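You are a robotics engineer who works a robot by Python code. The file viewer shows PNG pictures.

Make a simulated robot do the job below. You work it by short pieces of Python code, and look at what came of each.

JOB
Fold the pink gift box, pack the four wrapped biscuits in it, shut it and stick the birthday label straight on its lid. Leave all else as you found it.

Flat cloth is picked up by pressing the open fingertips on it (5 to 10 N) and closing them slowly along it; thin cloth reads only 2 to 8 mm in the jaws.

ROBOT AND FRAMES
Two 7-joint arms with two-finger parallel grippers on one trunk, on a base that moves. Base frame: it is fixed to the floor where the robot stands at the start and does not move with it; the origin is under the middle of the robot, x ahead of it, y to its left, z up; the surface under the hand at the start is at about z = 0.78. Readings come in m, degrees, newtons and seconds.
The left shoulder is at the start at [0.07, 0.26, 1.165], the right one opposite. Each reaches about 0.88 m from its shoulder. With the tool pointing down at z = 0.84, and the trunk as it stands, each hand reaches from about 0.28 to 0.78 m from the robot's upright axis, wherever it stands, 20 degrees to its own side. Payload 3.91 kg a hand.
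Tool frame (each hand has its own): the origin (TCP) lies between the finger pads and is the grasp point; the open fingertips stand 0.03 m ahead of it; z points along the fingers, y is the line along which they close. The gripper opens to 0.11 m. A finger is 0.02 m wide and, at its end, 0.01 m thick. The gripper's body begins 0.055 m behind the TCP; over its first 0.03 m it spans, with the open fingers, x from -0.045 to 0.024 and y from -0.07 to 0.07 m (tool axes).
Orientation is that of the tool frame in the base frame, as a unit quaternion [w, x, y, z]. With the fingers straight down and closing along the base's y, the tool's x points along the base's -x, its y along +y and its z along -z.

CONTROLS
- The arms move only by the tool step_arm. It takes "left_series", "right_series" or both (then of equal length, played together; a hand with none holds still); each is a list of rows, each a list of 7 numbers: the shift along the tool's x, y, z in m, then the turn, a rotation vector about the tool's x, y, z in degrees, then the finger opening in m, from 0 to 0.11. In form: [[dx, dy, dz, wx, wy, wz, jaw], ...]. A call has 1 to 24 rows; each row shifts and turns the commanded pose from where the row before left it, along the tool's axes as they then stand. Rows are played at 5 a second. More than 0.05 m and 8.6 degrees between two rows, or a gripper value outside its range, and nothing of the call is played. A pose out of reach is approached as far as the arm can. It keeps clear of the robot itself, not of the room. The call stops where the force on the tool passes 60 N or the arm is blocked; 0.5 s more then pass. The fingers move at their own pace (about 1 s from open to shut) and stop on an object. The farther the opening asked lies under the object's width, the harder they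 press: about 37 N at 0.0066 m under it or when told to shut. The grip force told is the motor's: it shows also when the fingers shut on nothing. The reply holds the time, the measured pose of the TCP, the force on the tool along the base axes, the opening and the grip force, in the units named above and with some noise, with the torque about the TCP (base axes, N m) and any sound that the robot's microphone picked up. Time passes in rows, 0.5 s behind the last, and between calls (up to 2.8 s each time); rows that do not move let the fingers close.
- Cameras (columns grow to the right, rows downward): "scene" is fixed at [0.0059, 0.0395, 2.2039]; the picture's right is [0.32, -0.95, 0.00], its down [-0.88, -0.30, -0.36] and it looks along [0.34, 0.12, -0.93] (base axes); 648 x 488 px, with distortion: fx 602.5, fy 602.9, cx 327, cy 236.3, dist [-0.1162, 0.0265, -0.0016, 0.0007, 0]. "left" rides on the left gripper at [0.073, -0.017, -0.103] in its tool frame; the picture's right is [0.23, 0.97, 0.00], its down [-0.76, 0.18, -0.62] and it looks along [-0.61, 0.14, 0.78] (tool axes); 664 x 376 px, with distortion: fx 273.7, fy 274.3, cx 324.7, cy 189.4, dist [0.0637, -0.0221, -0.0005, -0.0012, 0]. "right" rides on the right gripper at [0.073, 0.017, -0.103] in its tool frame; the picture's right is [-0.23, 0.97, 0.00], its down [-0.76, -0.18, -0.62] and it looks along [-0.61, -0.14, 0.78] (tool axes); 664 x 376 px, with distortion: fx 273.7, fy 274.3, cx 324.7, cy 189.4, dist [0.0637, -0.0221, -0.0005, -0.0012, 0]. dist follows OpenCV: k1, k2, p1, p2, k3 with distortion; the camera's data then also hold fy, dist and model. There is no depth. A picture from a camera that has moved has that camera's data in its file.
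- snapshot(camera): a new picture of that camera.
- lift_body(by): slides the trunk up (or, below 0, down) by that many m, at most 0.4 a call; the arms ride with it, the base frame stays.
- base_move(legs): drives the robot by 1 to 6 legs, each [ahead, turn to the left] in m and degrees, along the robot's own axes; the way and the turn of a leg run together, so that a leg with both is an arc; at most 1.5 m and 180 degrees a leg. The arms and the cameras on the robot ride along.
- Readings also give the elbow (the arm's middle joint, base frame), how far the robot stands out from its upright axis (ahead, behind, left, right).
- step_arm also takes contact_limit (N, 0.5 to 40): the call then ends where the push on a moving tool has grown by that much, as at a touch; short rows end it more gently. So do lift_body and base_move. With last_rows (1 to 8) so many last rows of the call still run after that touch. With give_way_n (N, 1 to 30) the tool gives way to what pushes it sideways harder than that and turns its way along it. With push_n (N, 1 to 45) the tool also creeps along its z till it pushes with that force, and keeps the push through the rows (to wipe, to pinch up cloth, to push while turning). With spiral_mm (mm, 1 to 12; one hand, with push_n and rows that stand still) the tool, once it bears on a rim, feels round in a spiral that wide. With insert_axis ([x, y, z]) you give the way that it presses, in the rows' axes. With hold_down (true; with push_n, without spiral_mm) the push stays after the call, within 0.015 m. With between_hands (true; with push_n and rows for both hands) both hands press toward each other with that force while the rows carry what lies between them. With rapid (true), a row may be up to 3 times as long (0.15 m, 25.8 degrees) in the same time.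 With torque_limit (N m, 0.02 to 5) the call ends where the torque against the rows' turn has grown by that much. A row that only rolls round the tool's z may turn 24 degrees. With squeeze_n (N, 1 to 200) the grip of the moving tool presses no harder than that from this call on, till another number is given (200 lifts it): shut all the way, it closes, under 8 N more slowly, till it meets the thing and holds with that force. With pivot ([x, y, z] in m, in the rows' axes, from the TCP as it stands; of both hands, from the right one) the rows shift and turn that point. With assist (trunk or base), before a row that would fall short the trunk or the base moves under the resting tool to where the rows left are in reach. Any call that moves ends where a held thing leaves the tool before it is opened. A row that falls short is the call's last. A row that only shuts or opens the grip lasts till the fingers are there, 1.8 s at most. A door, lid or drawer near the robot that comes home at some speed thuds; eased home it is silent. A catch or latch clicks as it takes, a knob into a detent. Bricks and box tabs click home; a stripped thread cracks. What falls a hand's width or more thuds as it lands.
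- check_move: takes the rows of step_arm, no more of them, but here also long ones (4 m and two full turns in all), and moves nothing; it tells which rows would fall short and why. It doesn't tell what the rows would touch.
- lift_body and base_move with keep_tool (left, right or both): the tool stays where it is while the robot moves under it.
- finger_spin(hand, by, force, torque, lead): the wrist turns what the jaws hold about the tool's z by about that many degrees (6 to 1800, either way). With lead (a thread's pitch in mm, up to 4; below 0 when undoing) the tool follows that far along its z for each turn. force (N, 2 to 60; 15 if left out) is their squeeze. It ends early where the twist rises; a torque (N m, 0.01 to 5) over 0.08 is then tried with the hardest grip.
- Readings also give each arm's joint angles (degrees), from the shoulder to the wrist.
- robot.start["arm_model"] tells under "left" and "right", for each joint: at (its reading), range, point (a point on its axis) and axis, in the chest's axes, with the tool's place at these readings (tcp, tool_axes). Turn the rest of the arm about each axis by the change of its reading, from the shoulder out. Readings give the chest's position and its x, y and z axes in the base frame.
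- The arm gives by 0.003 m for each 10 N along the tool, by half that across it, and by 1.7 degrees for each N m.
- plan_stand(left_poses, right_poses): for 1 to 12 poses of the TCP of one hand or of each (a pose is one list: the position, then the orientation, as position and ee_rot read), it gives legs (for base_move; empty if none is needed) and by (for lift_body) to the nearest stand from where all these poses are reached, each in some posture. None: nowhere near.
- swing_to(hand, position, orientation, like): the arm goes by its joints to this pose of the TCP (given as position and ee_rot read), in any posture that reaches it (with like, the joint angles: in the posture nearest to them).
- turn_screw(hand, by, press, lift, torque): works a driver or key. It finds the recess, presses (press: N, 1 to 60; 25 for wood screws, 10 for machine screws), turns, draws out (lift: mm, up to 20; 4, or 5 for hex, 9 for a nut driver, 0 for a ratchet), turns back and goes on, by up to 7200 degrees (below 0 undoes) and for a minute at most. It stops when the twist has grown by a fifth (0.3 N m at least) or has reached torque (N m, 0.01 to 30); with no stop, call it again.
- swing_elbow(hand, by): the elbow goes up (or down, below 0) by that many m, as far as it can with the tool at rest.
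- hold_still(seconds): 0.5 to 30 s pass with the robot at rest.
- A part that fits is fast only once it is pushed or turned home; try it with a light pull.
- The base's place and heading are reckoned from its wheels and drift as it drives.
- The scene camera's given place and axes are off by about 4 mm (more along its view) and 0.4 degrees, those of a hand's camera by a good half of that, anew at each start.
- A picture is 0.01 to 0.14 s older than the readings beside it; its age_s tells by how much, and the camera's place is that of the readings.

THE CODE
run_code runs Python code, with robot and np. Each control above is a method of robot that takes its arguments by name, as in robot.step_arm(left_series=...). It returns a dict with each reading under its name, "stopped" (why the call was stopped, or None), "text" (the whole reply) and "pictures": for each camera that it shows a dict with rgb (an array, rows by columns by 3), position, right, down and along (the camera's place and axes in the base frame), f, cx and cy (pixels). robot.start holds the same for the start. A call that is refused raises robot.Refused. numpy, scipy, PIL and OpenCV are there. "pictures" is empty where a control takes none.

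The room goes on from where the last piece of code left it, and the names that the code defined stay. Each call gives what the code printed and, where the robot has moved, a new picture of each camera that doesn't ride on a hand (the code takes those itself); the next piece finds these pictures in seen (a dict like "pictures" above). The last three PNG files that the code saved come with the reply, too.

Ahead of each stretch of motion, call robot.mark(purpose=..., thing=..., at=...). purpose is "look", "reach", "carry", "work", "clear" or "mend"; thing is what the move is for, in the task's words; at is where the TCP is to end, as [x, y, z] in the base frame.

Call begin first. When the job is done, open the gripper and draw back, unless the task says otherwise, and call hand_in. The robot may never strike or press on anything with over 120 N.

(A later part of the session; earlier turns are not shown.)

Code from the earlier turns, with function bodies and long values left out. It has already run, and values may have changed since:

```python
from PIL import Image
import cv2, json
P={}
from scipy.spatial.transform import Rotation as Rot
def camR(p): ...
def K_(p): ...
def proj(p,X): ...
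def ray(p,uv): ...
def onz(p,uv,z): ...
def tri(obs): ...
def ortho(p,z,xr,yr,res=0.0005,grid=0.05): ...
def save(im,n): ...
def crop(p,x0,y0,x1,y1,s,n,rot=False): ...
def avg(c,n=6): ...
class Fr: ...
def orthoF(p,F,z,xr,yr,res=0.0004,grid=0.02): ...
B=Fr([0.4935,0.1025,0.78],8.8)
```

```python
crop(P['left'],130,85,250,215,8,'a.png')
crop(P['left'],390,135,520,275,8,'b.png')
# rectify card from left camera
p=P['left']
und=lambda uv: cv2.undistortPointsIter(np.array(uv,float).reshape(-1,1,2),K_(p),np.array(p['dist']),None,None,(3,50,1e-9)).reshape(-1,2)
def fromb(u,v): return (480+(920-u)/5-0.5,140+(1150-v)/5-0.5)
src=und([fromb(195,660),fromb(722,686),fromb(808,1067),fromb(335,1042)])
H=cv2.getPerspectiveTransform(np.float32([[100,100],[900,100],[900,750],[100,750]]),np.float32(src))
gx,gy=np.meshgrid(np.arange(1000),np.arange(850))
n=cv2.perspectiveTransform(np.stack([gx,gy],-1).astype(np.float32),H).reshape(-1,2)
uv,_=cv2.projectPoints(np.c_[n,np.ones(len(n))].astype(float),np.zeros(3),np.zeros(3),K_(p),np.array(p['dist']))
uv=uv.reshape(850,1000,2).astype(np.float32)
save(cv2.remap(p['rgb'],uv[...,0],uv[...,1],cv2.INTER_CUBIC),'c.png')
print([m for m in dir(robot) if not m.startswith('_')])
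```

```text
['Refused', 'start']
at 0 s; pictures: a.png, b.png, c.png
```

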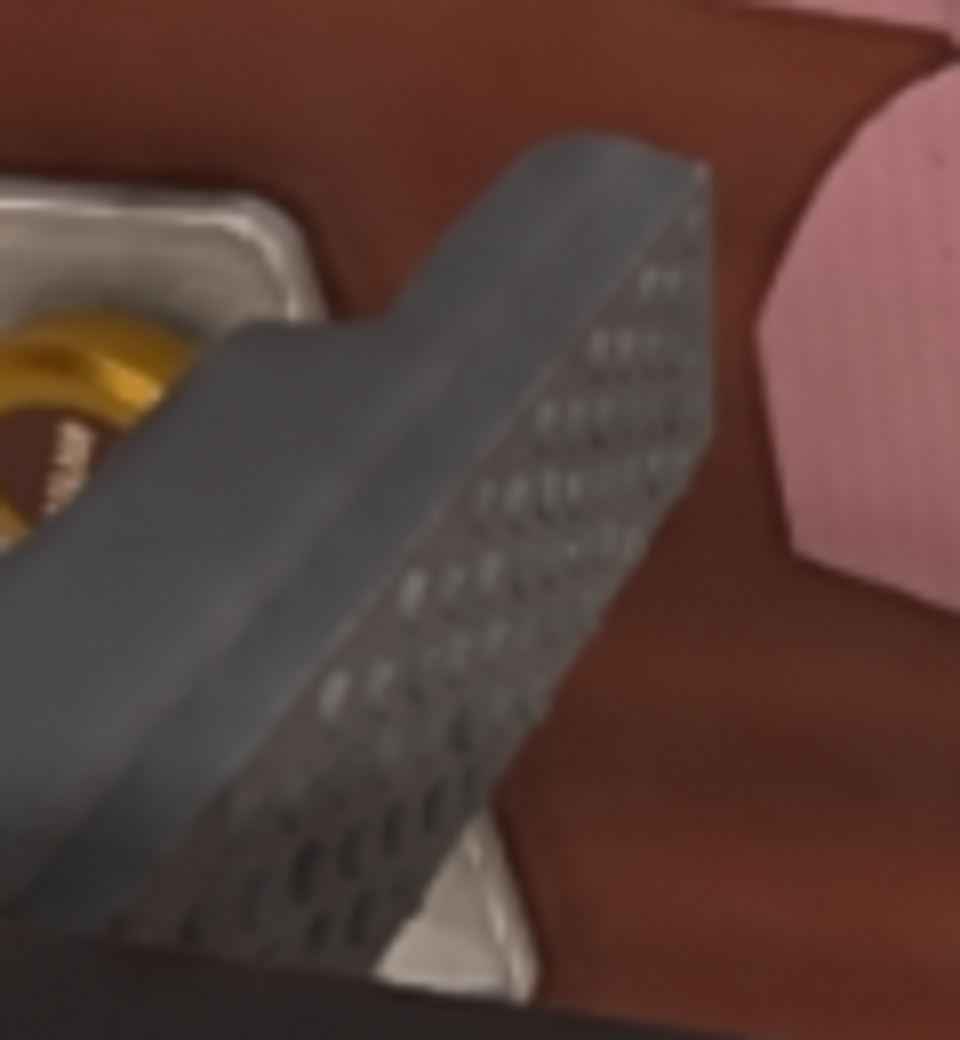

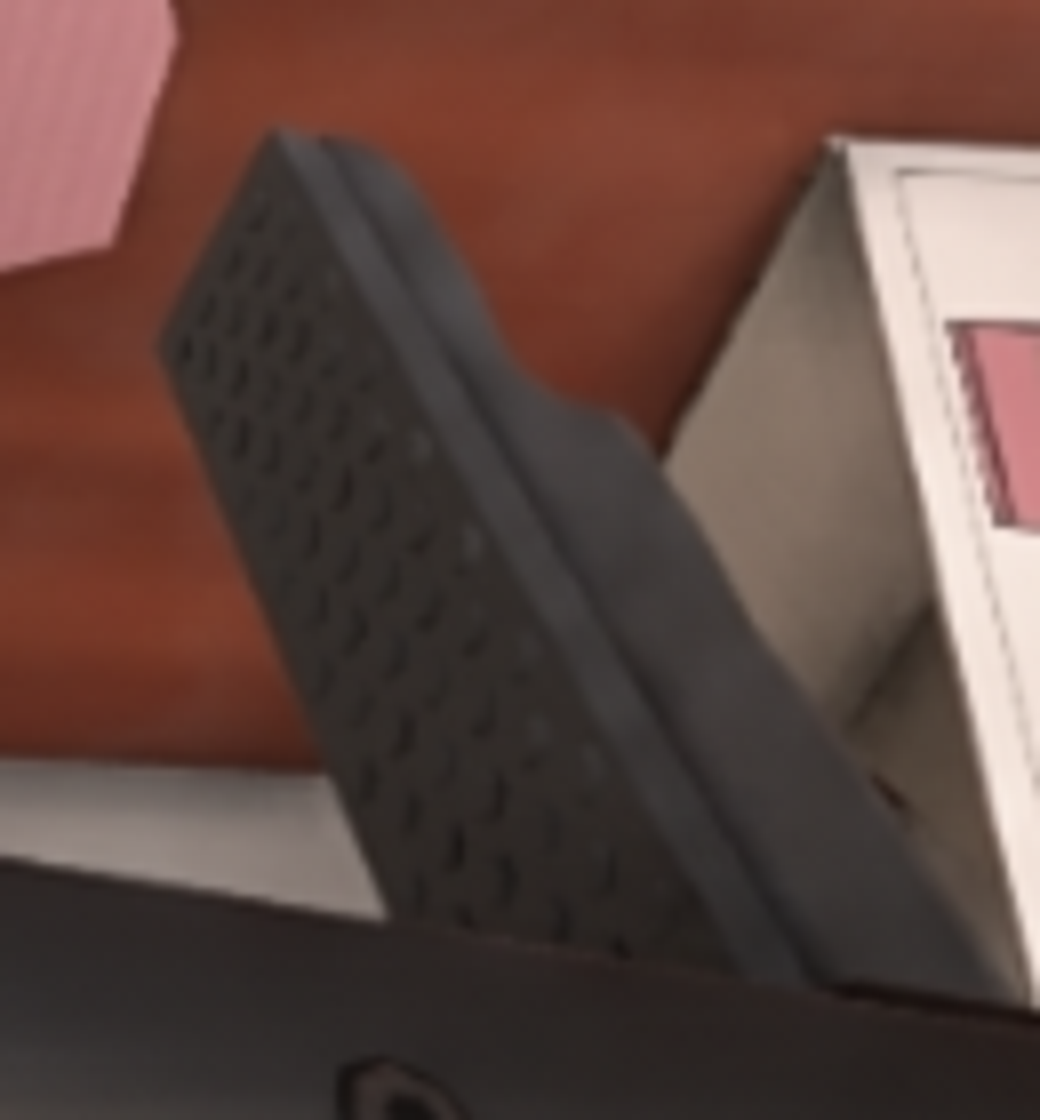

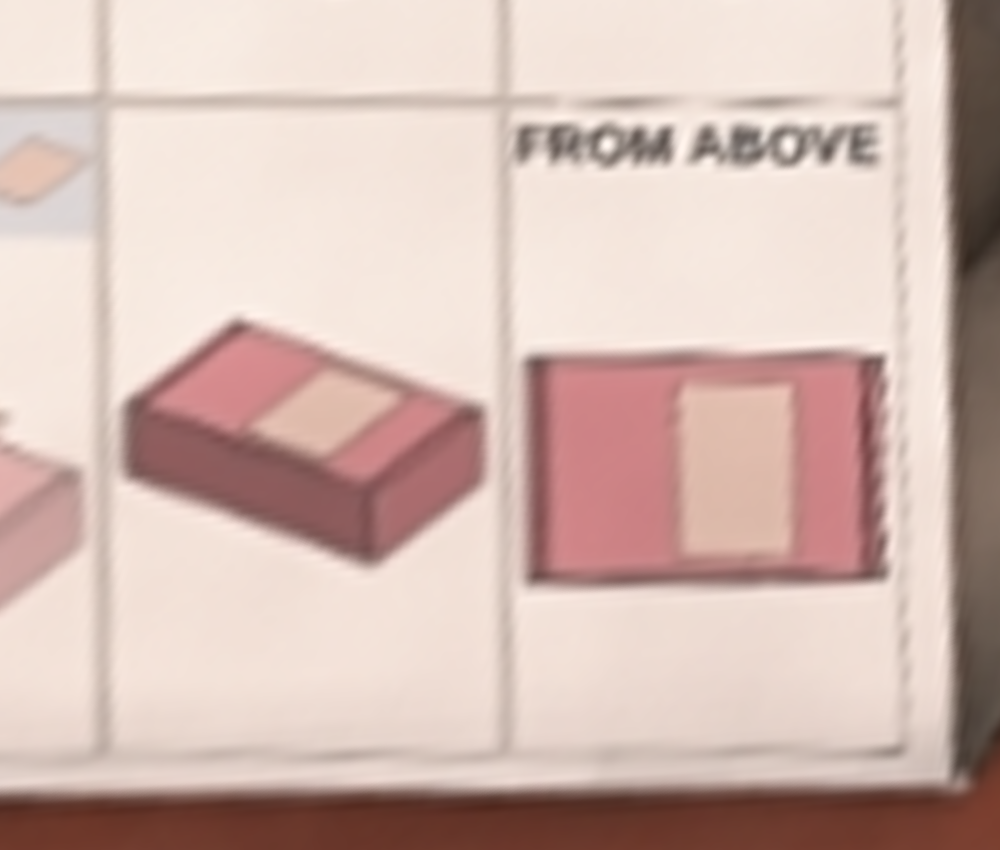

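```python
def qR(q): return Rot.from_quat([q[1],q[2],q[3],q[0]]).as_matrix()
def Rq(R):
    q=Rot.from_matrix(R).as_quat(); return [float(q[3]),float(q[0]),float(q[1]),float(q[2])]
S=robot.snapshot(camera='left'); print({k:v for k,v in S.items() if k not in('pictures',)})
st=robot.start
def toolcam(p,pos,q):
    R=qR(q); c=dict(p); c['position']=(p['position']-pos)@R
    for k in['right','down','along']: c[k]=p[k]@R
    return c
ct=toolcam(P['left'],np.array(st['left_position']),st['left_ee_rot'])
print(ct['position'],ct['along'])
def onx(p,uv,x):
    d=ray(p,uv); t=(x-p['position'][0])/d[:,0]; return p['position']+d*t[:,None]
pa=np.array([(708,165),(620,135),(570,133),(510,170),(390,318),(240,325),(205,345),(100,460),(0,545),(120,925),(25,900)])/8+[130-.5,85-.5]
print(np.round(onx(ct,pa,0.01)*1000,1))
print(np.round(onx(ct,np.array([(712,435),(378,965)])/8+[130-.5,85-.5],-0.01)*1000,1))
pb=np.array([(278,130),(320,140),(370,145),(410,185),(520,370),(570,405),(625,415),(700,520),(790,690),(1020,990),(735,980),(820,985)])/8+[390-.5,135-.5]
print(np.round(onx(ct,pb,0.01)*1000,1))
print(np.round(onx(ct,np.array([(160,345),(388,915)])/8+[390-.5,135-.5],-0.01)*1000,1))
```

```text
{'stopped': None, 'text': 'taken', 'taken': ''}
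[ 0.0735 -0.0181 -0.1027] [-0.6064  0.1425  0.7822]
[[ 10.  -57.1  30.6]
 [ 10.  -62.7  32. ]
 [ 10.  -65.2  30.8]
 [ 10.  -66.4  24.2]
 [ 10.  -65.5   4.9]
 [ 10.  -71.1   1.3]
 [ 10.  -71.6  -1.2]
 [ 10.  -70.9 -12.5]
 [ 10.  -71.2 -20. ]
 [ 10.  -56.8 -40.9]
 [ 10.  -60.2 -40.4]]
[[-10.  -57.7  32.3]
 [-10.  -57.7 -21.5]]
[[ 10.   53.2  29.1]
 [ 10.   56.2  28.9]
 [ 10.   60.2  29.7]
 [ 10.   61.4  25. ]
 [ 10.   61.    3.9]
 [ 10.   63.    1.1]
 [ 10.   66.6   1.2]
 [ 10.   66.9  -8.3]
 [ 10.   65.3 -22. ]
 [ 10.   66.8 -40.2]
 [ 10.   52.  -42.4]
 [ 10.   56.2 -41.9]]
[[-10.   54.   31.1]
 [-10.   53.3 -22.8]]
at 0 s; pictures: none, as the robot has not moved
```

```python
crop(P['scene'],470,180,640,320,8,'a.png')
crop(P['scene'],300,95,450,215,8,'b.png')
crop(P['right'],280,0,480,210,5,'c.png')
```

```text
at 0 s; pictures: a.png, b.png, c.png
```

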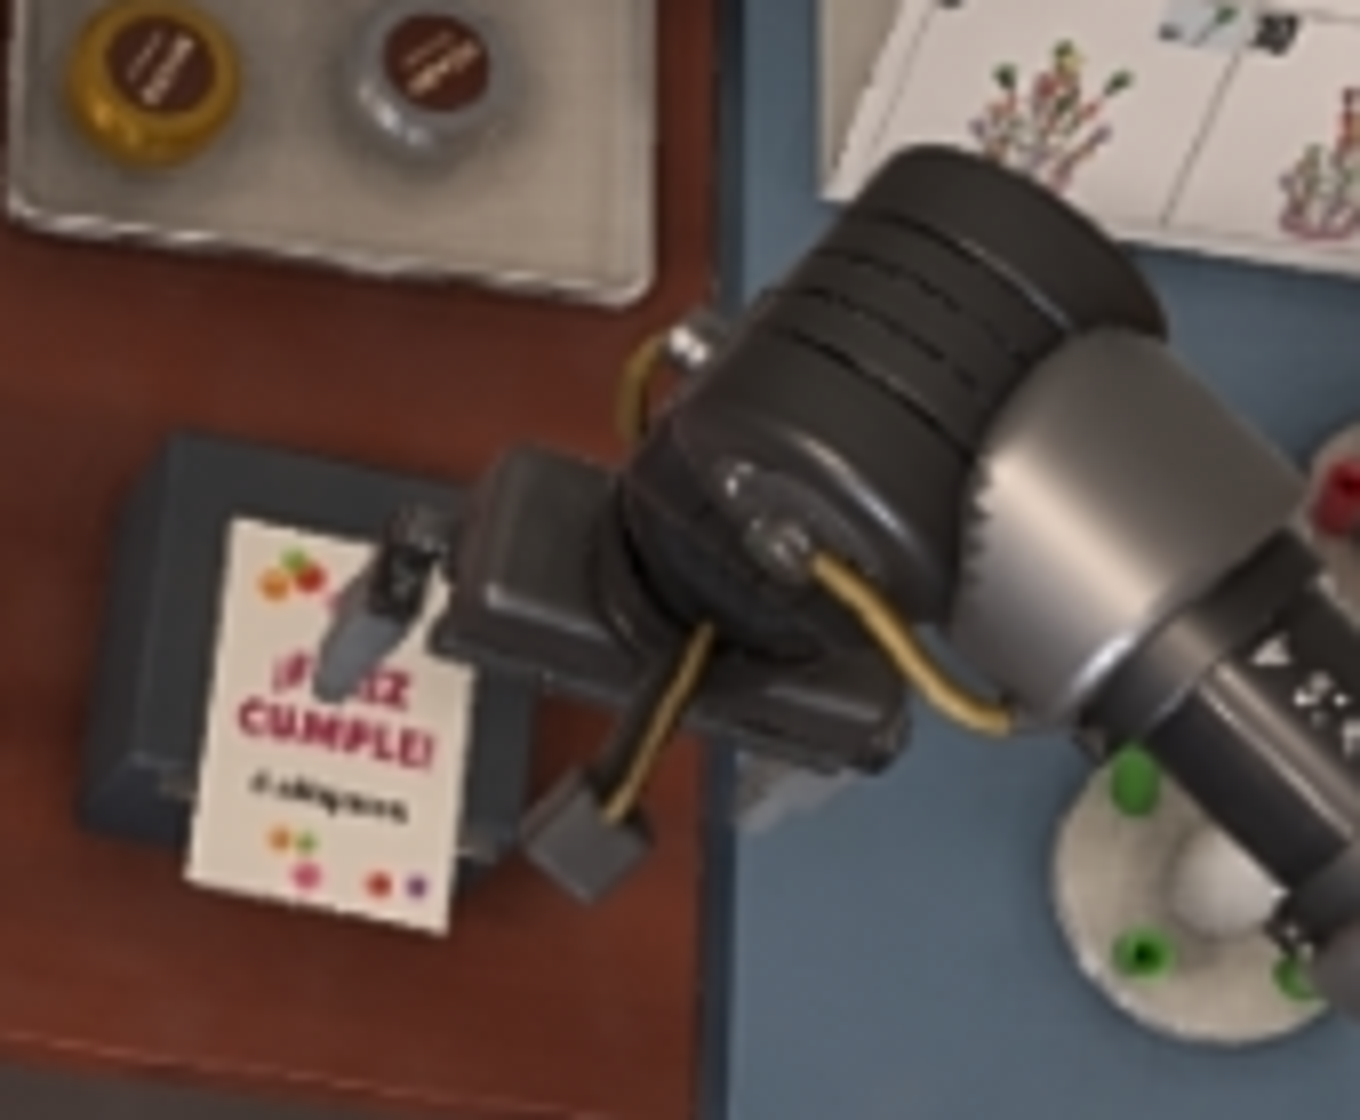

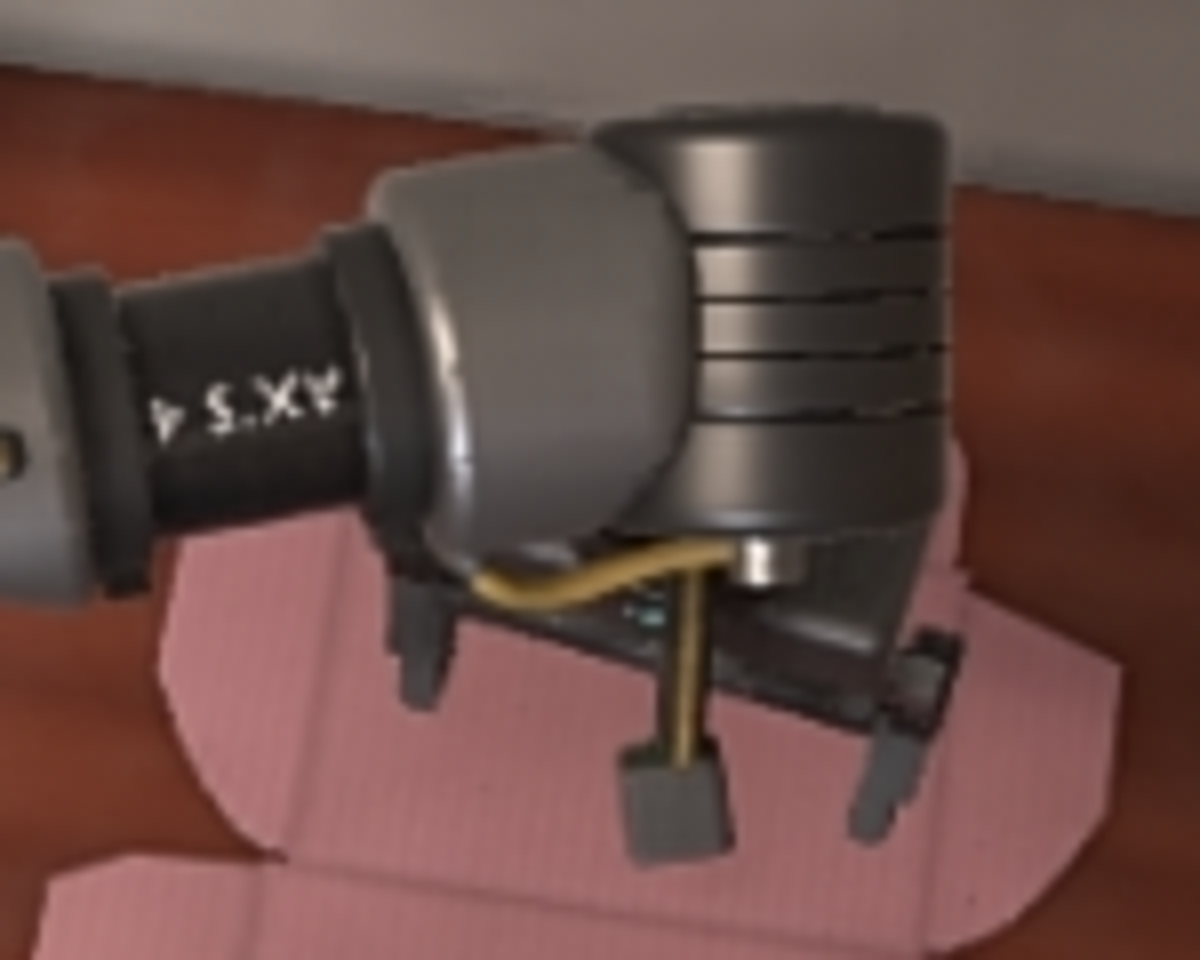

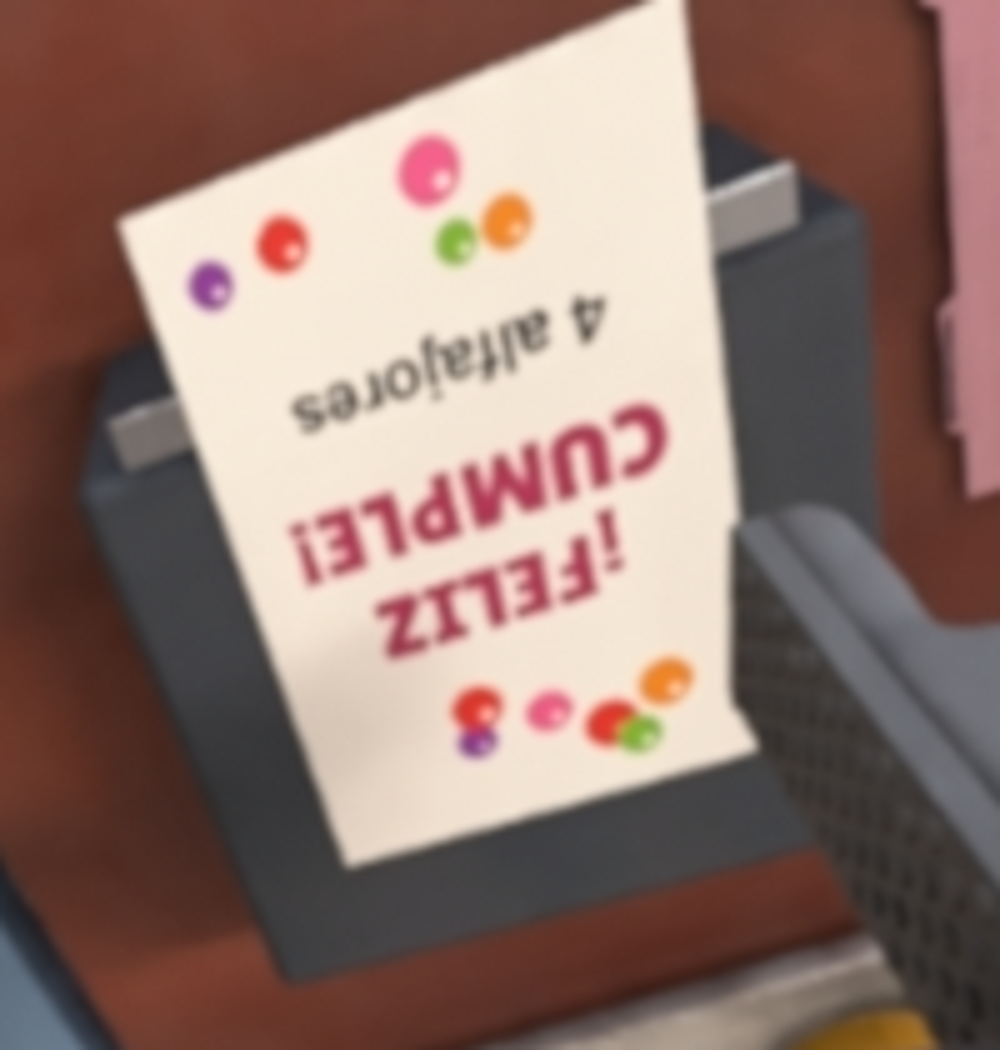

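```python
from scipy.optimize import least_squares
# blank features: (left-cam ortho coords in B) and (scene ortho coords in B)
def oc(c,r,xmax,ymax,res=0.0004): return np.array([xmax-r*res,ymax-c*res,0.002])
Lf=[(66,742),(233,615),(409,776),(409,849),(939,777),(1116,618),(1282,745),(418,567),(932,568),(296,585),(1056,586)]
Sf=[(68,372),(233,241),(412,404),(412,475),(948,395),(1126,233),(1295,359),(419,190),(939,185),(298,210),(1064,200)]
Xw=np.array([B.w(oc(*q,0.36,0.27)) for q in Lf]); uvS=proj(P['scene'],np.array([B.w(oc(*q,0.22,0.27)) for q in Sf]))
def adj(p,x):
    q=dict(p); R=Rot.from_rotvec(x[:3]).as_matrix(); C=camR(p)
    q['right'],q['down'],q['along']=(R@C.T).T; q['position']=p['position']+x[3:]; return q
f=lambda x: np.r_[(proj(adj(P['scene'],x),Xw)-uvS).ravel()/0.4,x[:3]/0.007,x[3:]/np.array([.004,.004,.007])]
so=least_squares(f,np.zeros(6)); SC=so.x; print(np.degrees(SC[:3]),SC[3:],np.round(so.fun[:22]*0.4,1))
sc=adj(P['scene'],SC)
cs=lambda u,v:(470+u/8-.5,180+v/8-.5); cr=lambda u,v:(280+u/5-.5,v/5-.5)
for n,a,b in [('label near right',(446,935),(118,222)),('label far left',(232,518),(758,749)),('pink dot',(308,876),(429,170)),('orange',(274,585),(666,681)),('purple',(417,887),(210,285)),('disp near left top',(130,762),(862,212))]:
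    X,e=tri([(sc,cs(*a)),(P['right'],cr(*b))]); print(n,X.round(4),B.l(X).round(4),e)
X,e=tri([(P['left'],(73/2-.5,46/2-.5)),(P['right'],cr(758,749))]); print('label far left L/R',X.round(4),e)
X,e=tri([(P['left'],(140/2-.5,105/2-.5)),(sc,cs(178,432))]); print('disp far left top',X.round(4),B.l(X).round(4),e)
print('disp far left bottom',B.l(onz(P['left'],(217/2,78/2),0.78)))
print('card corner',B.l(onz(P['left'],(988/2,306/2),0.78)), B.l(onz(sc,(230/2,292/2),0.78)))
X,e=tri([(P['left'],(167/2-.5,301/2-.5)),(sc,(1049/2-.5,375/2-.5))]); print('biscuit top',X.round(4),B.l(X).round(4),e)
print('table edge',B.l(onz(sc,[(300/2,522/2),(540/2,567/2),(900/2,613/2),(1100/2,642/2)],0.78)).round(3))

AM=st['arm_model']
def fk(h,q,chest=None):
    m=AM[h]; R=np.eye(3); t=np.zeros(3); pts=[]
    for i in range(7):
        a=np.array(m['axis'][i]); a=a/np.linalg.norm(a); p=np.array(m['point'][i])
        pts.append(R@p+t)
        Ri=Rot.from_rotvec(a*np.radians(q[i]-m['at'][i])).as_matrix()
        t=R@(p-Ri@p)+t; R=R@Ri
    pos=R@np.array(m['tcp'])+t; Rt=R@np.array(m['tool_axes']).T; pts=np.array(pts)
    if chest is not None:
        co,cR=chest; pos=cR@pos+co; Rt=cR@Rt; pts=pts@cR.T+co
    return pos,Rt,pts
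def ik(h,pos,R,q0,chest,w=0.0003):
    rg=np.array(AM[h]['range'],float)
    def f(q):
        p,Rt,_=fk(h,q,chest)
        return np.r_[(p-pos)*10,Rot.from_matrix(Rt@R.T).as_rotvec()*2,(q-q0)*w*0.1]
    s=least_squares(f,np.clip(q0,rg[:,0]+.3,rg[:,1]-.3),bounds=(rg[:,0],rg[:,1]),x_scale=30)
    return s.x,np.linalg.norm(s.fun[:3])/10,np.degrees(np.linalg.norm(s.fun[3:6])/2)
def Rx(a): return Rot.from_euler('x',a,degrees=True).as_matrix()
def Ry(a): return Rot.from_euler('y',a,degrees=True).as_matrix()
def Rz(a): return Rot.from_euler('z',a,degrees=True).as_matrix()
D0=np.diag([-1.,1,-1])
def ori(yaw=0,fwd=0,left=0):
    # fingers down, spun by yaw; then fingers tipped to point forward (+x) by fwd and to the left (+y) by left
    return Rx(left)@Ry(-fwd)@Rz(yaw)@D0
print(ori(0,30,0)[:,2],ori(0,0,30)[:,2],ori(-90)[:,0],ori(-90)[:,1])
```

```text
[ 0.27931633  0.30949337 -0.57225693] [ 0.00040707 -0.00010775 -0.00995492] [-0.1 -0.1  0.1  0.   0.2 -0.3  0.3  0.1 -0.1  0.1 -0.2 -0.  -0.2  0.
  0.1  0.1 -0.1 -0.  -0.1 -0.  -0.   0.2]
label near right [ 0.4921 -0.2807  0.8401] [-0.06   -0.3785  0.0601] [array([0.3, 0.3]), array([1.3, 0.6])]
label far left [ 0.5984 -0.1901  0.8476] [ 0.0589 -0.3052  0.0676] [array([ 0.4, -0.4]), array([ 0.5, -1.5])]
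pink dot [ 0.4951 -0.236   0.8457] [-0.0502 -0.3347  0.0657] [array([0.1, 0.3]), array([0.6, 0.8])]
orange [ 0.5805 -0.2063  0.8486] [ 0.0387 -0.3185  0.0686] [array([ 0.2, -0.3]), array([ 0.2, -1. ])]
purple [ 0.504  -0.2696  0.8386] [-0.0465 -0.3694  0.0586] [array([0.2, 0.4]), array([1.2, 1. ])]
disp near left top [ 0.5138 -0.1773  0.8464] [-0.0227 -0.2796  0.0664] [array([ 0. , -0.2]), array([-0.1, -0.7])]
label far left L/R [ 0.5953 -0.1917  0.8524] [array([-0.4,  1.1]), array([ 0.2, -1.4])]
disp far left top [ 0.6173 -0.1671  0.8517] [ 0.0811 -0.2854  0.0717] [array([ 0. , -0.2]), array([ 0. , -0.1])]
disp far left bottom [[ 0.08126831 -0.285257    0.        ]]
card corner [[0.21087743 0.30472525 0.        ]] [[0.20197716 0.72056338 0.        ]]
biscuit top [ 0.787  -0.2259  0.8086] [ 0.2398 -0.3695  0.0286] [array([0.2, 0.5]), array([0. , 0.3])]
table edge [[-0.1    0.535  0.   ]
 [-0.107  0.226  0.   ]
 [-0.094 -0.214  0.   ]
 [-0.093 -0.459  0.   ]]
[ 0.5        0.        -0.8660254] [ 0.         0.5       -0.8660254] [-2.22044605e-16  1.00000000e+00  0.00000000e+00] [1.00000000e+00 2.22044605e-16 0.00000000e+00]
at 0 s; pictures: none, as the robot has not moved
```

```python
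BX=Fr(B.w([-0.004,0,0]),8.8)
mm=1e-3
def tcp_from(pt,R,local): return np.array(pt,float)*mm-R@(np.array(local,float)*mm)
keys=[]
R=ori(0,0,0); keys.append(('right','hold',tcp_from([5,-60,2],R,[0,0,30]),R))
R=ori(0,35,0); keys.append(('right','holdtilt',tcp_from([5,-60,2],R,[10,0,30]),R))
R=ori(-90,30,0); keys.append(('left','front0',tcp_from([-127,80,-13],R,[0,-55,30]),R))
R=ori(-90,20,0); keys.append(('left','front0b',tcp_from([-129,80,-13],R,[0,-55,30]),R))
R=ori(-90,30,0); keys.append(('left','front1',tcp_from([-43,80,41],R,[0,-55,30]),R))
R=ori(-90,-3,0); keys.append(('left','tuck',tcp_from([335,30,0],R,[0,55,30]),R))
R=ori(-90,0,0); keys.append(('left','lidup',tcp_from([72,30,240],R,[0,0,30]),R))
R=ori(-90,-20,0); keys.append(('left','lidover',tcp_from([-45,30,210],R,[0,0,30]),R))
R=ori(0,0,-40); keys.append(('left','bear',tcp_from([85,150,25],R,[0,0,30]),R))
R=ori(0,0,0); keys.append(('left','side',tcp_from([0,247,0],R,[0,55,30]),R))
R=ori(0,0,0); keys.append(('left','roll',tcp_from([0,108,10],R,[0,0,30]),R))
R=ori(0,0,0); keys.append(('right','rside',tcp_from([0,-247,0],R,[0,-55,30]),R))
R=ori(0,0,0); keys.append(('right','bisc',np.array([0.335,-0.37,0.04]),R))
R=ori(0,20,0); keys.append(('right','bisc20',np.array([0.335,-0.37,0.04]),R))
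R=ori(90,85,0); keys.append(('right','label',np.array([-0.07,-0.342,0.07]),R))
for adv,dz in [(0,0),(0.05,-0.05),(0.08,0),(0.08,-0.1)]:
    a=np.radians(8.8); o=np.array([adv*np.cos(a/2),adv*np.sin(a/2),1.165+dz]); ch=(o,Rz(8.8))
    print('stand',adv,dz)
    for h,n,p,R in keys:
        q,e,er=ik(h,BX.w(p),BX.R@R,np.array(AM[h]['at'])*[1,1,1,1,1,1,0.6],ch)
        print('  ',h,n,q.round(0),round(e*1000,1),round(er,1))
```

```text
stand 0 0
   right hold [ 84.   4. -99.  85. -80.  -5. 171.] 0.0 0.0
   right holdtilt [ 67.  12. -87. 106. -84. -56. 172.] 21.1 8.7
   left front0 [  94.   -4. -127.  133.  -84.  -42.  144.] 0.0 0.0
   left front0b [  93.    6. -119.  127.  -76.  -32.  122.] 0.0 0.0
   left front1 [ 101.    9. -117.  123.  -75.  -32.  114.] 0.0 0.0
   left tuck [  85.  -14. -147.   18.  -42.   44.   62.] 47.7 15.5
   left lidup [ 119.    1. -113.   75.  -76.   33.   72.] 0.0 0.0
   left lidover [ 113.    5. -106.   89.  -80.   43.   81.] 0.0 0.0
   left bear [ 77.  39. -91.  80. -52.  22. 133.] 0.0 0.0
   left side [  91.   29. -111.  103.  -70.   -4.  163.] 0.0 0.0
   left roll [  91.   18. -108.   99.  -72.   -2.  171.] 0.0 0.0
   right rside [  85.   23. -101.   99.  -78.   -6.  166.] 0.0 0.0
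   right bisc [  84.    7. -147.   15.  -37.   44.  133.] 56.1 17.3
   right bisc20 [  82.    7. -147.   12.  -28.   37.  137.] 25.0 6.4
   right label [  59.   50. -103.  138.  -84. -115.   93.] 15.2 10.4
stand 0.05 -0.05
   right hold [ 87.   6. -94.  94. -84.   1. 172.] 16.5 7.2
   right holdtilt [ 69.  17. -84. 119. -84. -51. 172.] 40.3 18.2
   left front0 [ 115.  -23. -137.  144.  -62.  -37.  159.] 8.5 1.8
   left front0b [ 100.   -1. -116.  142.  -82.  -27.  144.] 0.0 0.0
   left front1 [ 108.    5. -113.  137.  -82.  -26.  132.] 0.0 0.0
   left tuck [  92.  -15. -147.   24.  -51.   50.   60.] 22.5 8.2
   left lidup [ 124.    6. -106.   87.  -80.   34.   79.] 0.0 0.0
   left lidover [117.   9. -98. 101. -81.  46.  92.] 0.0 0.0
   left bear [ 83.  47. -94.  98. -50.  19. 144.] 0.0 0.0
   left side [ 88.  35. -96. 117. -84.  -4. 172.] 1.4 0.6
   left roll [ 88.  23. -94. 110. -84.  -0. 172.] 12.4 5.6
   right rside [ 87.  27. -94. 112. -84.  -2. 172.] 9.1 4.1
   right bisc [  90.    7. -147.   19.  -49.   48.  126.] 29.0 10.4
   right bisc20 [  91.   11. -136.   25.  -46.   31.  125.] 0.0 0.0
   right label [  52.   54.  -92.  144.  -84. -115.   86.] 45.7 9.4
stand 0.08 0
   right hold [ 78.   7. -93.  96. -84.  -7. 172.] 19.5 8.4
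   right holdtilt [ 57.  16. -84. 119. -84. -65. 172.] 37.8 17.0
   left front0 [  97.  -23. -137.  144.  -84.  -41.  172.] 8.0 3.0
   left front0b [  92.   -8. -125.  142.  -84.  -36.  153.] 0.0 0.0
   left front1 [ 102.   -2. -121.  139.  -84.  -34.  144.] 0.0 0.0
   left tuck [  87.  -16. -147.   23.  -52.   48.   59.] 14.1 5.1
   left lidup [ 119.    9. -103.   99.  -77.   27.   90.] 0.0 0.0
   left lidover [112.  11. -98. 110. -75.  38. 102.] 0.0 0.0
   left bear [ 78.  49. -98. 101. -44.  14. 142.] 0.0 0.0
   left side [ 79.  36. -94. 119. -84. -12. 172.] 3.0 1.4
   left roll [ 79.  25. -92. 112. -84.  -8. 172.] 14.7 6.6
   right rside [ 78.  28. -93. 114. -84. -11. 172.] 11.4 5.1
   right bisc [  86.    7. -147.   19.  -48.   48.  127.] 19.4 6.9
   right bisc20 [  85.   19. -109.   36.  -55.    7.  112.] 0.0 0.0
   right label [  42.   53.  -87.  144.  -84. -115.   83.] 38.9 15.7
stand 0.08 -0.1
   right hold [ 94.   6. -94.  98. -84.  11. 172.] 28.6 12.6
   right holdtilt [ 75.  20. -81. 127. -84. -41. 172.] 53.9 24.9
   left front0 [ 131.  -23. -132.  144.  -48.  -21.  152.] 31.1 7.8
   left front0b [ 137.  -23. -144.  144.  -24.  -22.  137.] 13.7 3.4
   left front1 [ 129.   -2. -124.  144.  -61.  -21.  138.] 0.0 0.0
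   left tuck [  98.  -16. -147.   28.  -57.   55.   58.] 10.2 4.0
   left lidup [ 129.    7. -102.   90.  -84.   39.   81.] 0.0 0.0
   left lidover [122.  11. -93. 105. -82.  51.  96.] 0.0 0.0
   left bear [ 90.  52. -96. 108. -50.  19. 152.] 0.0 0.0
   left side [ 95.  38. -95. 124. -84.   5. 172.] 11.8 5.1
   left roll [ 94.  26. -93. 115. -84.   9. 172.] 23.8 10.5
   right rside [ 93.  29. -93. 118. -84.   7. 172.] 20.9 9.2
   right bisc [  96.    7. -147.   23.  -58.   51.  121.] 16.6 6.5
   right bisc20 [  95.   22. -108.   42.  -64.    7.  114.] 0.0 0.0
   right label [  58.   55.  -96.  144.  -84. -115.   88.] 98.4 6.9
at 0 s; pictures: none, as the robot has not moved
```

```python
def _rv(a,t):
    K=np.array([[0,-a[2],a[1]],[a[2],0,-a[0]],[-a[1],a[0],0]]); return np.eye(3)+np.sin(t)*K+(1-np.cos(t))*K@K
_M={h:(np.array(AM[h]['axis'])/np.linalg.norm(AM[h]['axis'],axis=1,keepdims=True),np.array(AM[h]['point']),np.array(AM[h]['at']),np.array(AM[h]['tcp']),np.array(AM[h]['tool_axes']).T,np.array(AM[h]['range'],float)) for h in AM}
def fkj(h,q):
    ax,pt,at,tcp,TA,rg=_M[h]; R=np.eye(3); t=np.zeros(3); ps=[];as_=[]
    for i in range(7):
        ps.append(R@pt[i]+t); as_.append(R@ax[i])
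        Ri=_rv(ax[i],np.radians(q[i]-at[i])); t=R@(pt[i]-Ri@pt[i])+t; R=R@Ri
    p=R@tcp+t; ps=np.array(ps); as_=np.array(as_)
    return p,R@TA,np.r_[np.cross(as_,p-ps).T,as_.T*0.2],ps
def ik2(h,pos,R,chest,q0=None,it=150):
    co,cR=chest; pos=cR.T@(pos-co); R=cR.T@R; rg=_M[h][5]
    q=np.array(q0 if q0 is not None else _M[h][2]*[1,1,1,1,.9,1,.6],float)
    for k in range(it):
        p,Rt,J,ps=fkj(h,q); e=np.r_[pos-p,cv2.Rodrigues(R@Rt.T)[0].ravel()*0.2]
        g=np.exp(-(q-rg[:,0])/8)-np.exp(-(rg[:,1]-q)/8); g=g/max(np.abs(g).max(),0.05)*0.03*(k<it-15)
        Ji=J.T@np.linalg.inv(J@J.T+1e-5*np.eye(6)); dq=Ji@e+(np.eye(7)-Ji@J)@g
        dq*=min(1,0.2/np.abs(dq).max()); q=np.clip(q+np.degrees(dq),rg[:,0]-25,rg[:,1]+25)
    return q,np.linalg.norm(e)*1000,min((q-rg[:,0]).min(),(rg[:,1]-q).min()),ps@cR.T+co
keys=[]
def key(h,n,pt,R,loc): keys.append((h,n,tcp_from(pt,R,loc),R))
key('right','hold y40',[0,-60,2],Rz(40)@ori(0,0,0),[0,0,30])
key('right','hold y40 t35',[0,-60,2],Rz(40)@ori(0,35,0),[10,0,30])
key('right','hold y25 t35',[0,-60,2],Rz(25)@ori(0,35,0),[10,0,30])
key('left','front0',[-127,80,-13],ori(-90,30,0),[0,-55,30])
key('left','front1',[-43,80,41],ori(-90,30,0),[0,-55,30])
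key('left','tuck',[335,65,0],ori(-90,-3,0),[0,55,30])
key('left','lidover',[-45,65,210],ori(-90,-20,0),[0,0,30])
key('left','bear',[85,150,25],ori(0,0,-40),[0,0,30])
key('left','side',[0,247,0],ori(0),[0,55,30])
key('left','roll',[0,108,10],ori(0),[0,0,30])
key('left','roll t10',[0,108,10],ori(0,10),[0,0,30])
key('left','roll180',[0,108,10],ori(180,15),[0,0,30])
key('right','rside',[0,-247,0],ori(0),[0,-55,30])
key('right','rroll',[0,-108,10],ori(0),[0,0,30])
key('right','rroll180',[0,-108,10],ori(180,15),[0,0,30])
for adv,turn,dz in [(0,0,0),(0.05,0,0),(0.05,0,0.06),(0.05,0,-0.06)]:
    a=np.radians(turn); ch=(np.array([adv*np.cos(a/2),adv*np.sin(a/2),1.165+dz]),Rz(turn))
    print('stand',adv,turn,dz)
    for h,n,p,R in keys:
        q,e,m,ps=ik2(h,BX.w(p),BX.R@R,ch)
        print('  ',h,n,q.round(0),'err',round(e,1),'margin',round(m,1),'elbow',ps[3].round(2))
```

```text
stand 0 0 0
   right hold y40 [  94.  -10. -117.   78.  -63.    9.  131.] err 0.0 margin 12.5 elbow [ 0.44 -0.16  1.18]
   right hold y40 t35 [  79.   12. -103.  107.  -48.  -37.  121.] err 0.0 margin 35.4 elbow [ 0.44 -0.31  1.09]
   right hold y25 t35 [  81.    6. -105.  106.  -59.  -44.  147.] err 0.0 margin 25.4 elbow [ 0.44 -0.27  1.09]
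   left front0 [ 100.  -11. -142.  141.  -76.  -45.  163.] err 0.0 margin 3.2 elbow [0.44 0.17 1.2 ]
   left front1 [ 109.   10. -131.  132.  -67.  -34.  127.] err 0.0 margin 12.0 elbow [0.43 0.31 1.27]
   left tuck [  80.   -4. -172.    5.   -0.   77.  102.] err 50.7 margin -25.0 elbow [0.44 0.23 1.1 ]
   left lidover [ 124.   20. -123.  107.  -60.   45.   94.] err 0.0 margin 23.6 elbow [0.38 0.36 1.36]
   left bear [ 77.  54. -95.  91. -46.  20. 138.] err 0.0 margin 33.7 elbow [0.31 0.55 1.11]
   left side [  93.   41. -114.  112.  -68.   -7.  168.] err 0.0 margin 3.9 elbow [0.37 0.49 1.17]
   left roll [  89.   30. -106.  109.  -75.   -6.  177.] err 0.0 margin -5.1 elbow [0.41 0.42 1.15]
code10:19: RuntimeWarning: divide by zero encountered in scalar divide
  dq*=min(1,0.2/np.abs(dq).max()); q=np.clip(q+np.degrees(dq),rg[:,0]-25,rg[:,1]+25)
   left roll t10 [  88.   30. -106.  117.  -77.  -19.  185.] err 0.0 margin -13.1 elbow [0.41 0.43 1.14]
   left roll180 [  99.   25. -124.  122.  -62.  -23.   12.] err 0.0 margin 21.6 elbow [0.42 0.4  1.2 ]
   right rside [  92.    9. -113.   90.  -68.    2.  162.] err 0.0 margin 10.3 elbow [ 0.45 -0.29  1.16]
   right rroll [  90.   -1. -108.   83.  -72.    3.  166.] err 0.0 margin 6.3 elbow [ 0.45 -0.22  1.16]
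   right rroll180 [  97.   -2. -119.   99.  -61.  -13.    1.] err 0.0 margin 20.9 elbow [ 0.45 -0.22  1.19]
stand 0.05 0 0
   right hold y40 [  95.  -10. -116.   90.  -63.    5.  141.] err 0.0 margin 13.4 elbow [ 0.49 -0.17  1.18]
   right hold y40 t35 [  80.   10. -106.  115.  -51.  -43.  132.] err 0.0 margin 28.9 elbow [ 0.49 -0.3   1.09]
   right hold y25 t35 [  81.    2. -106.  114.  -68.  -49.  162.] err 0.0 margin 10.1 elbow [ 0.49 -0.25  1.09]
   left front0 [ 100.  -37. -158.  148.  -71.  -51.  193.] err 0.0 margin -20.6 elbow [0.42 0.02 1.19]
   left front1 [ 110.    0. -136.  142.  -69.  -38.  146.] err 0.0 margin 2.1 elbow [0.48 0.24 1.27]
   left tuck [  87.   -5. -161.   23.  -41.   60.   66.] err 0.0 margin -13.5 elbow [0.49 0.22 1.11]
   left lidover [ 125.   23. -120.  119.  -57.   41.  104.] err 0.0 margin 25.2 elbow [0.42 0.39 1.36]
   left bear [ 74.  60. -93. 102. -45.  15. 141.] err 0.0 margin 31.1 elbow [0.33 0.57 1.1 ]
   left side [  92.   44. -115.  123.  -69.  -11.  176.] err 0.0 margin -3.6 elbow [0.41 0.5  1.16]
   left roll [  89.   32. -107.  121.  -75.  -10.  187.] err 0.0 margin -14.9 elbow [0.46 0.43 1.15]
   left roll t10 [  91.   29. -112.  128.  -75.  -22.  197.] err 0.1 margin -25.0 elbow [0.47 0.42 1.16]
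   left roll180 [  99.   22. -127.  132.  -64.  -29.   24.] err 0.0 margin 12.4 elbow [0.48 0.38 1.2 ]
   right rside [  89.   12. -108.  102.  -72.   -4.  170.] err 0.0 margin 1.6 elbow [ 0.5  -0.31  1.15]
   right rroll [  87.    0. -103.   94.  -77.   -4.  175.] err 0.0 margin -2.8 elbow [ 0.5  -0.23  1.14]
   right rroll180 [  98.   -4. -120.  108.  -62.  -16.   12.] err 0.0 margin 18.7 elbow [ 0.49 -0.2   1.2 ]
stand 0.05 0 0.06
   right hold y40 [  85.  -10. -117.   83.  -64.   -1.  135.] err 0.0 margin 13.0 elbow [ 0.49 -0.17  1.18]
   right hold y40 t35 [  66.   14. -101.  108.  -45.  -48.  113.] err 0.0 margin 35.9 elbow [ 0.46 -0.32  1.07]
   right hold y25 t35 [  67.    7. -102.  107.  -59.  -57.  141.] err 0.0 margin 25.3 elbow [ 0.47 -0.28  1.07]
   left front0 [  84.  -25. -155.  139.  -87.  -51.  190.] err 0.0 margin -17.5 elbow [0.45 0.09 1.16]
   left front1 [  99.    1. -138.  135.  -73.  -45.  145.] err 0.0 margin 8.9 elbow [0.5  0.25 1.26]
   left tuck [  78.   -5. -172.   14.  -18.   65.   86.] err 4.4 margin -25.0 elbow [0.48 0.22 1.11]
   left lidover [ 117.   23. -120.  119.  -58.   32.  103.] err 0.0 margin 25.2 elbow [0.45 0.38 1.37]
   left bear [ 67.  57. -94.  96. -40.  14. 135.] err 0.0 margin 36.8 elbow [0.33 0.56 1.13]
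   left side [  81.   44. -112.  116.  -67.  -18.  169.] err 0.0 margin 2.9 elbow [0.41 0.5  1.17]
   left roll [  79.   31. -105.  114.  -74.  -17.  180.] err 0.0 margin -8.3 elbow [0.45 0.43 1.15]
   left roll t10 [  79.   30. -109.  121.  -76.  -30.  189.] err 0.0 margin -17.2 elbow [0.45 0.42 1.15]
   left roll180 [  88.   24. -126.  124.  -64.  -35.   16.] err 0.0 margin 19.7 elbow [0.48 0.39 1.2 ]
   right rside [  82.   11. -110.   95.  -70.  -10.  165.] err 0.0 margin 7.1 elbow [ 0.49 -0.3   1.16]
   right rroll [  80.   -0. -105.   88.  -75.   -9.  169.] err 0.0 margin 2.6 elbow [ 0.49 -0.23  1.15]
   right rroll180 [  88.   -4. -120.  102.  -63.  -23.    6.] err 0.0 margin 19.5 elbow [ 0.49 -0.21  1.19]
stand 0.05 0 -0.06
   right hold y40 [ 103.   -9. -115.   95.  -62.   11.  145.] err 0.0 margin 13.9 elbow [ 0.48 -0.17  1.18]
   right hold y40 t35 [  92.    8. -108.  121.  -54.  -37.  145.] err 0.0 margin 23.4 elbow [ 0.5  -0.28  1.11]
   right hold y25 t35 [  91.    0. -105.  120.  -72.  -42.  173.] err 0.0 margin -1.4 elbow [ 0.5  -0.23  1.1 ]
   left front0 [ 118.  -38. -152.  155.  -55.  -49.  183.] err 0.0 margin -15.2 elbow [0.39 0.02 1.22]
   left front1 [ 122.    3. -132.  146.  -65.  -29.  144.] err 0.0 margin -2.1 elbow [0.45 0.26 1.29]
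   left tuck [  94.   -5. -156.   27.  -51.   60.   59.] err 0.0 margin -8.6 elbow [0.5  0.22 1.1 ]
   left lidover [ 133.   23. -120.  117.  -58.   50.  102.] err 0.0 margin 26.2 elbow [0.39 0.38 1.34]
   left bear [ 82.  62. -92. 107. -49.  17. 147.] err 0.0 margin 25.4 elbow [0.32 0.58 1.07]
   left side [ 102.   45. -116.  128.  -71.   -3.  180.] err 0.0 margin -8.1 elbow [0.41 0.51 1.15]
   left roll [  98.   32. -106.  125.  -76.   -1.  191.] err 0.0 margin -19.2 elbow [0.45 0.43 1.14]
   left roll t10 [ 104.   28. -116.  134.  -71.  -13.  197.] err 16.0 margin -25.0 elbow [0.46 0.41 1.17]
   left roll180 [ 110.   22. -127.  137.  -63.  -21.   27.] err 0.0 margin 7.1 elbow [0.47 0.38 1.21]
   right rside [  97.   12. -106.  106.  -74.    2.  174.] err 0.0 margin -2.2 elbow [ 0.49 -0.31  1.14]
   right rroll [  94.    1. -100.   98.  -79.    3.  178.] err 0.0 margin -6.5 elbow [ 0.5  -0.24  1.13]
   right rroll180 [ 107.   -4. -118.  113.  -61.   -9.   16.] err 0.0 margin 18.9 elbow [ 0.48 -0.21  1.2 ]
at 0 s; pictures: none, as the robot has not moved
```

```python
import warnings; warnings.filterwarnings('ignore')
keys=[]
key('right','holdT',[0,-60,2],Rz(35)@ori(0,35,0),[10,0,30])
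key('right','holdV',[0,-60,2],Rz(35)@ori(0,0,0),[0,0,30])
key('left','fr30',[-127,80,-13],ori(-90,30,0),[0,-55,30])
key('left','fr8',[-135,80,-6],ori(-90,8,0),[0,-55,30])
key('left','fr30s',[-127,80,-13],ori(-90,30,-25),[0,-55,30])
key('right','fr30',[-127,-80,-13],ori(90,30,0),[0,55,30])
key('left','tuck',[335,65,0],ori(-90,-2.5,0),[0,55,30])
key('left','tuck0',[335,10,0],ori(-90,-2.5,0),[0,55,30])
key('left','roll',[0,108,10],ori(0),[0,0,30])
key('left','roll180',[0,108,10],ori(180,15),[0,0,30])
key('right','rroll',[0,-108,10],ori(0),[0,0,30])
key('right','rroll180',[0,-108,10],ori(180,15),[0,0,30])
key('right','bisc',[335,-370,12],ori(0,15),[0,0,30])
print(' '*22,' '.join(f'{h[0]}{n:>8}' for h,n,_,_ in keys))
for adv,turn in [(0,0),(0.06,0),(0.08,0),(0.08,-5),(0.08,8.8),(0.10,8.8)]:
  for dz in(-0.08,0,0.08):
    a=np.radians(turn); ch=(np.array([adv*np.cos(a/2),adv*np.sin(a/2),1.165+dz]),Rz(turn))
    out=[]
    for h,n,p,R in keys:
        q,e,m,ps=ik2(h,BX.w(p),BX.R@R,ch,it=80); out.append(m if e<1 else -99)
    print(f'{adv:6.2f}{turn:6.1f}{dz:8.2f}  ',' '.join(f'{o:9.0f}' for o in out))
```

```text
r   holdT r   holdV l    fr30 l     fr8 l   fr30s r    fr30 l    tuck l   tuck0 l    roll l roll180 r   rroll rrroll180 r    bisc
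  0.00   0.0   -0.08          28        13        -6         8       -11         7       -99       -99       -10        16         2        21       -99
  0.00   0.0    0.00          34        13         3        15         0         6       -99       -99        -5        22         6        21       -99
  0.00   0.0    0.08          36        12         4        22        13         9       -99       -99         2        23        13        22       -99
  0.06   0.0   -0.08          12        14       -18        -4       -17        -2         2        -9       -22         4        -9        19       -99
  0.06   0.0    0.00          27        14       -25         4        -7        -3        -4       -16       -17        10        -5        18       -99
  0.06   0.0    0.08          35        13       -20        15         4        -1       -21       -99        -8        20         3        19       -99
  0.08   0.0   -0.08           5        14       -99        -8       -20        -5        15         7       -99        -0       -14        17       -11
  0.08   0.0    0.00          21        13       -99         0        -9        -7        15         1       -21         7        -9        17       -99
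  0.08   0.0    0.08          34        13       -99        12         4        -4        -2       -17       -12        17        -1        18       -99
  0.08  -5.0   -0.08          12         9       -99       -14       -23        -5        17        17       -99        -6        -9        13       -99
  0.08  -5.0    0.00          24         8       -99        -4       -11        -7        20        19       -24         2        -4        13       -99
  0.08  -5.0    0.08          30         8       -99         8         2        -4        21         8       -15        13         4        14       -99
  0.08   8.8   -0.08         -10         9       -11         1       -14        -6       -14       -23       -20         9       -23        15        23
  0.08   8.8    0.00           6        13       -15         8        -4        -8       -22       -99       -14        15       -18        21        26
  0.08   8.8    0.08          27        21        -5        19         9        -5       -99       -99        -6        21        -9        20         3
  0.10   8.8   -0.08         -20         5       -20        -2       -17       -10         1       -10       -24         5       -99        12        24
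  0.10   8.8    0.00          -5         9       -99         5        -6       -12        -6       -19       -19        11       -23        18        27
  0.10   8.8    0.08          24        17       -17        16         6        -9       -99       -99       -10        20       -13        19        27
at 0 s; pictures: none, as the robot has not moved
```

```python
save(ortho(sc,0.15,(-0.15,0.75),(-0.6,0.7),0.001),'a.png')
print(robot.plan_stand(left_poses=[list(BX.w(keys[6][2]))+Rq(BX.R@keys[6][3])]))
```

```text
{'stopped': None, 'text': 'legs: [[0.15, 0.0]]\nby: -0.1', 'legs': [[0.15, 0.0]], 'by': -0.1, 'pictures': {}}
at 0 s; pictures: scene, a.png
```

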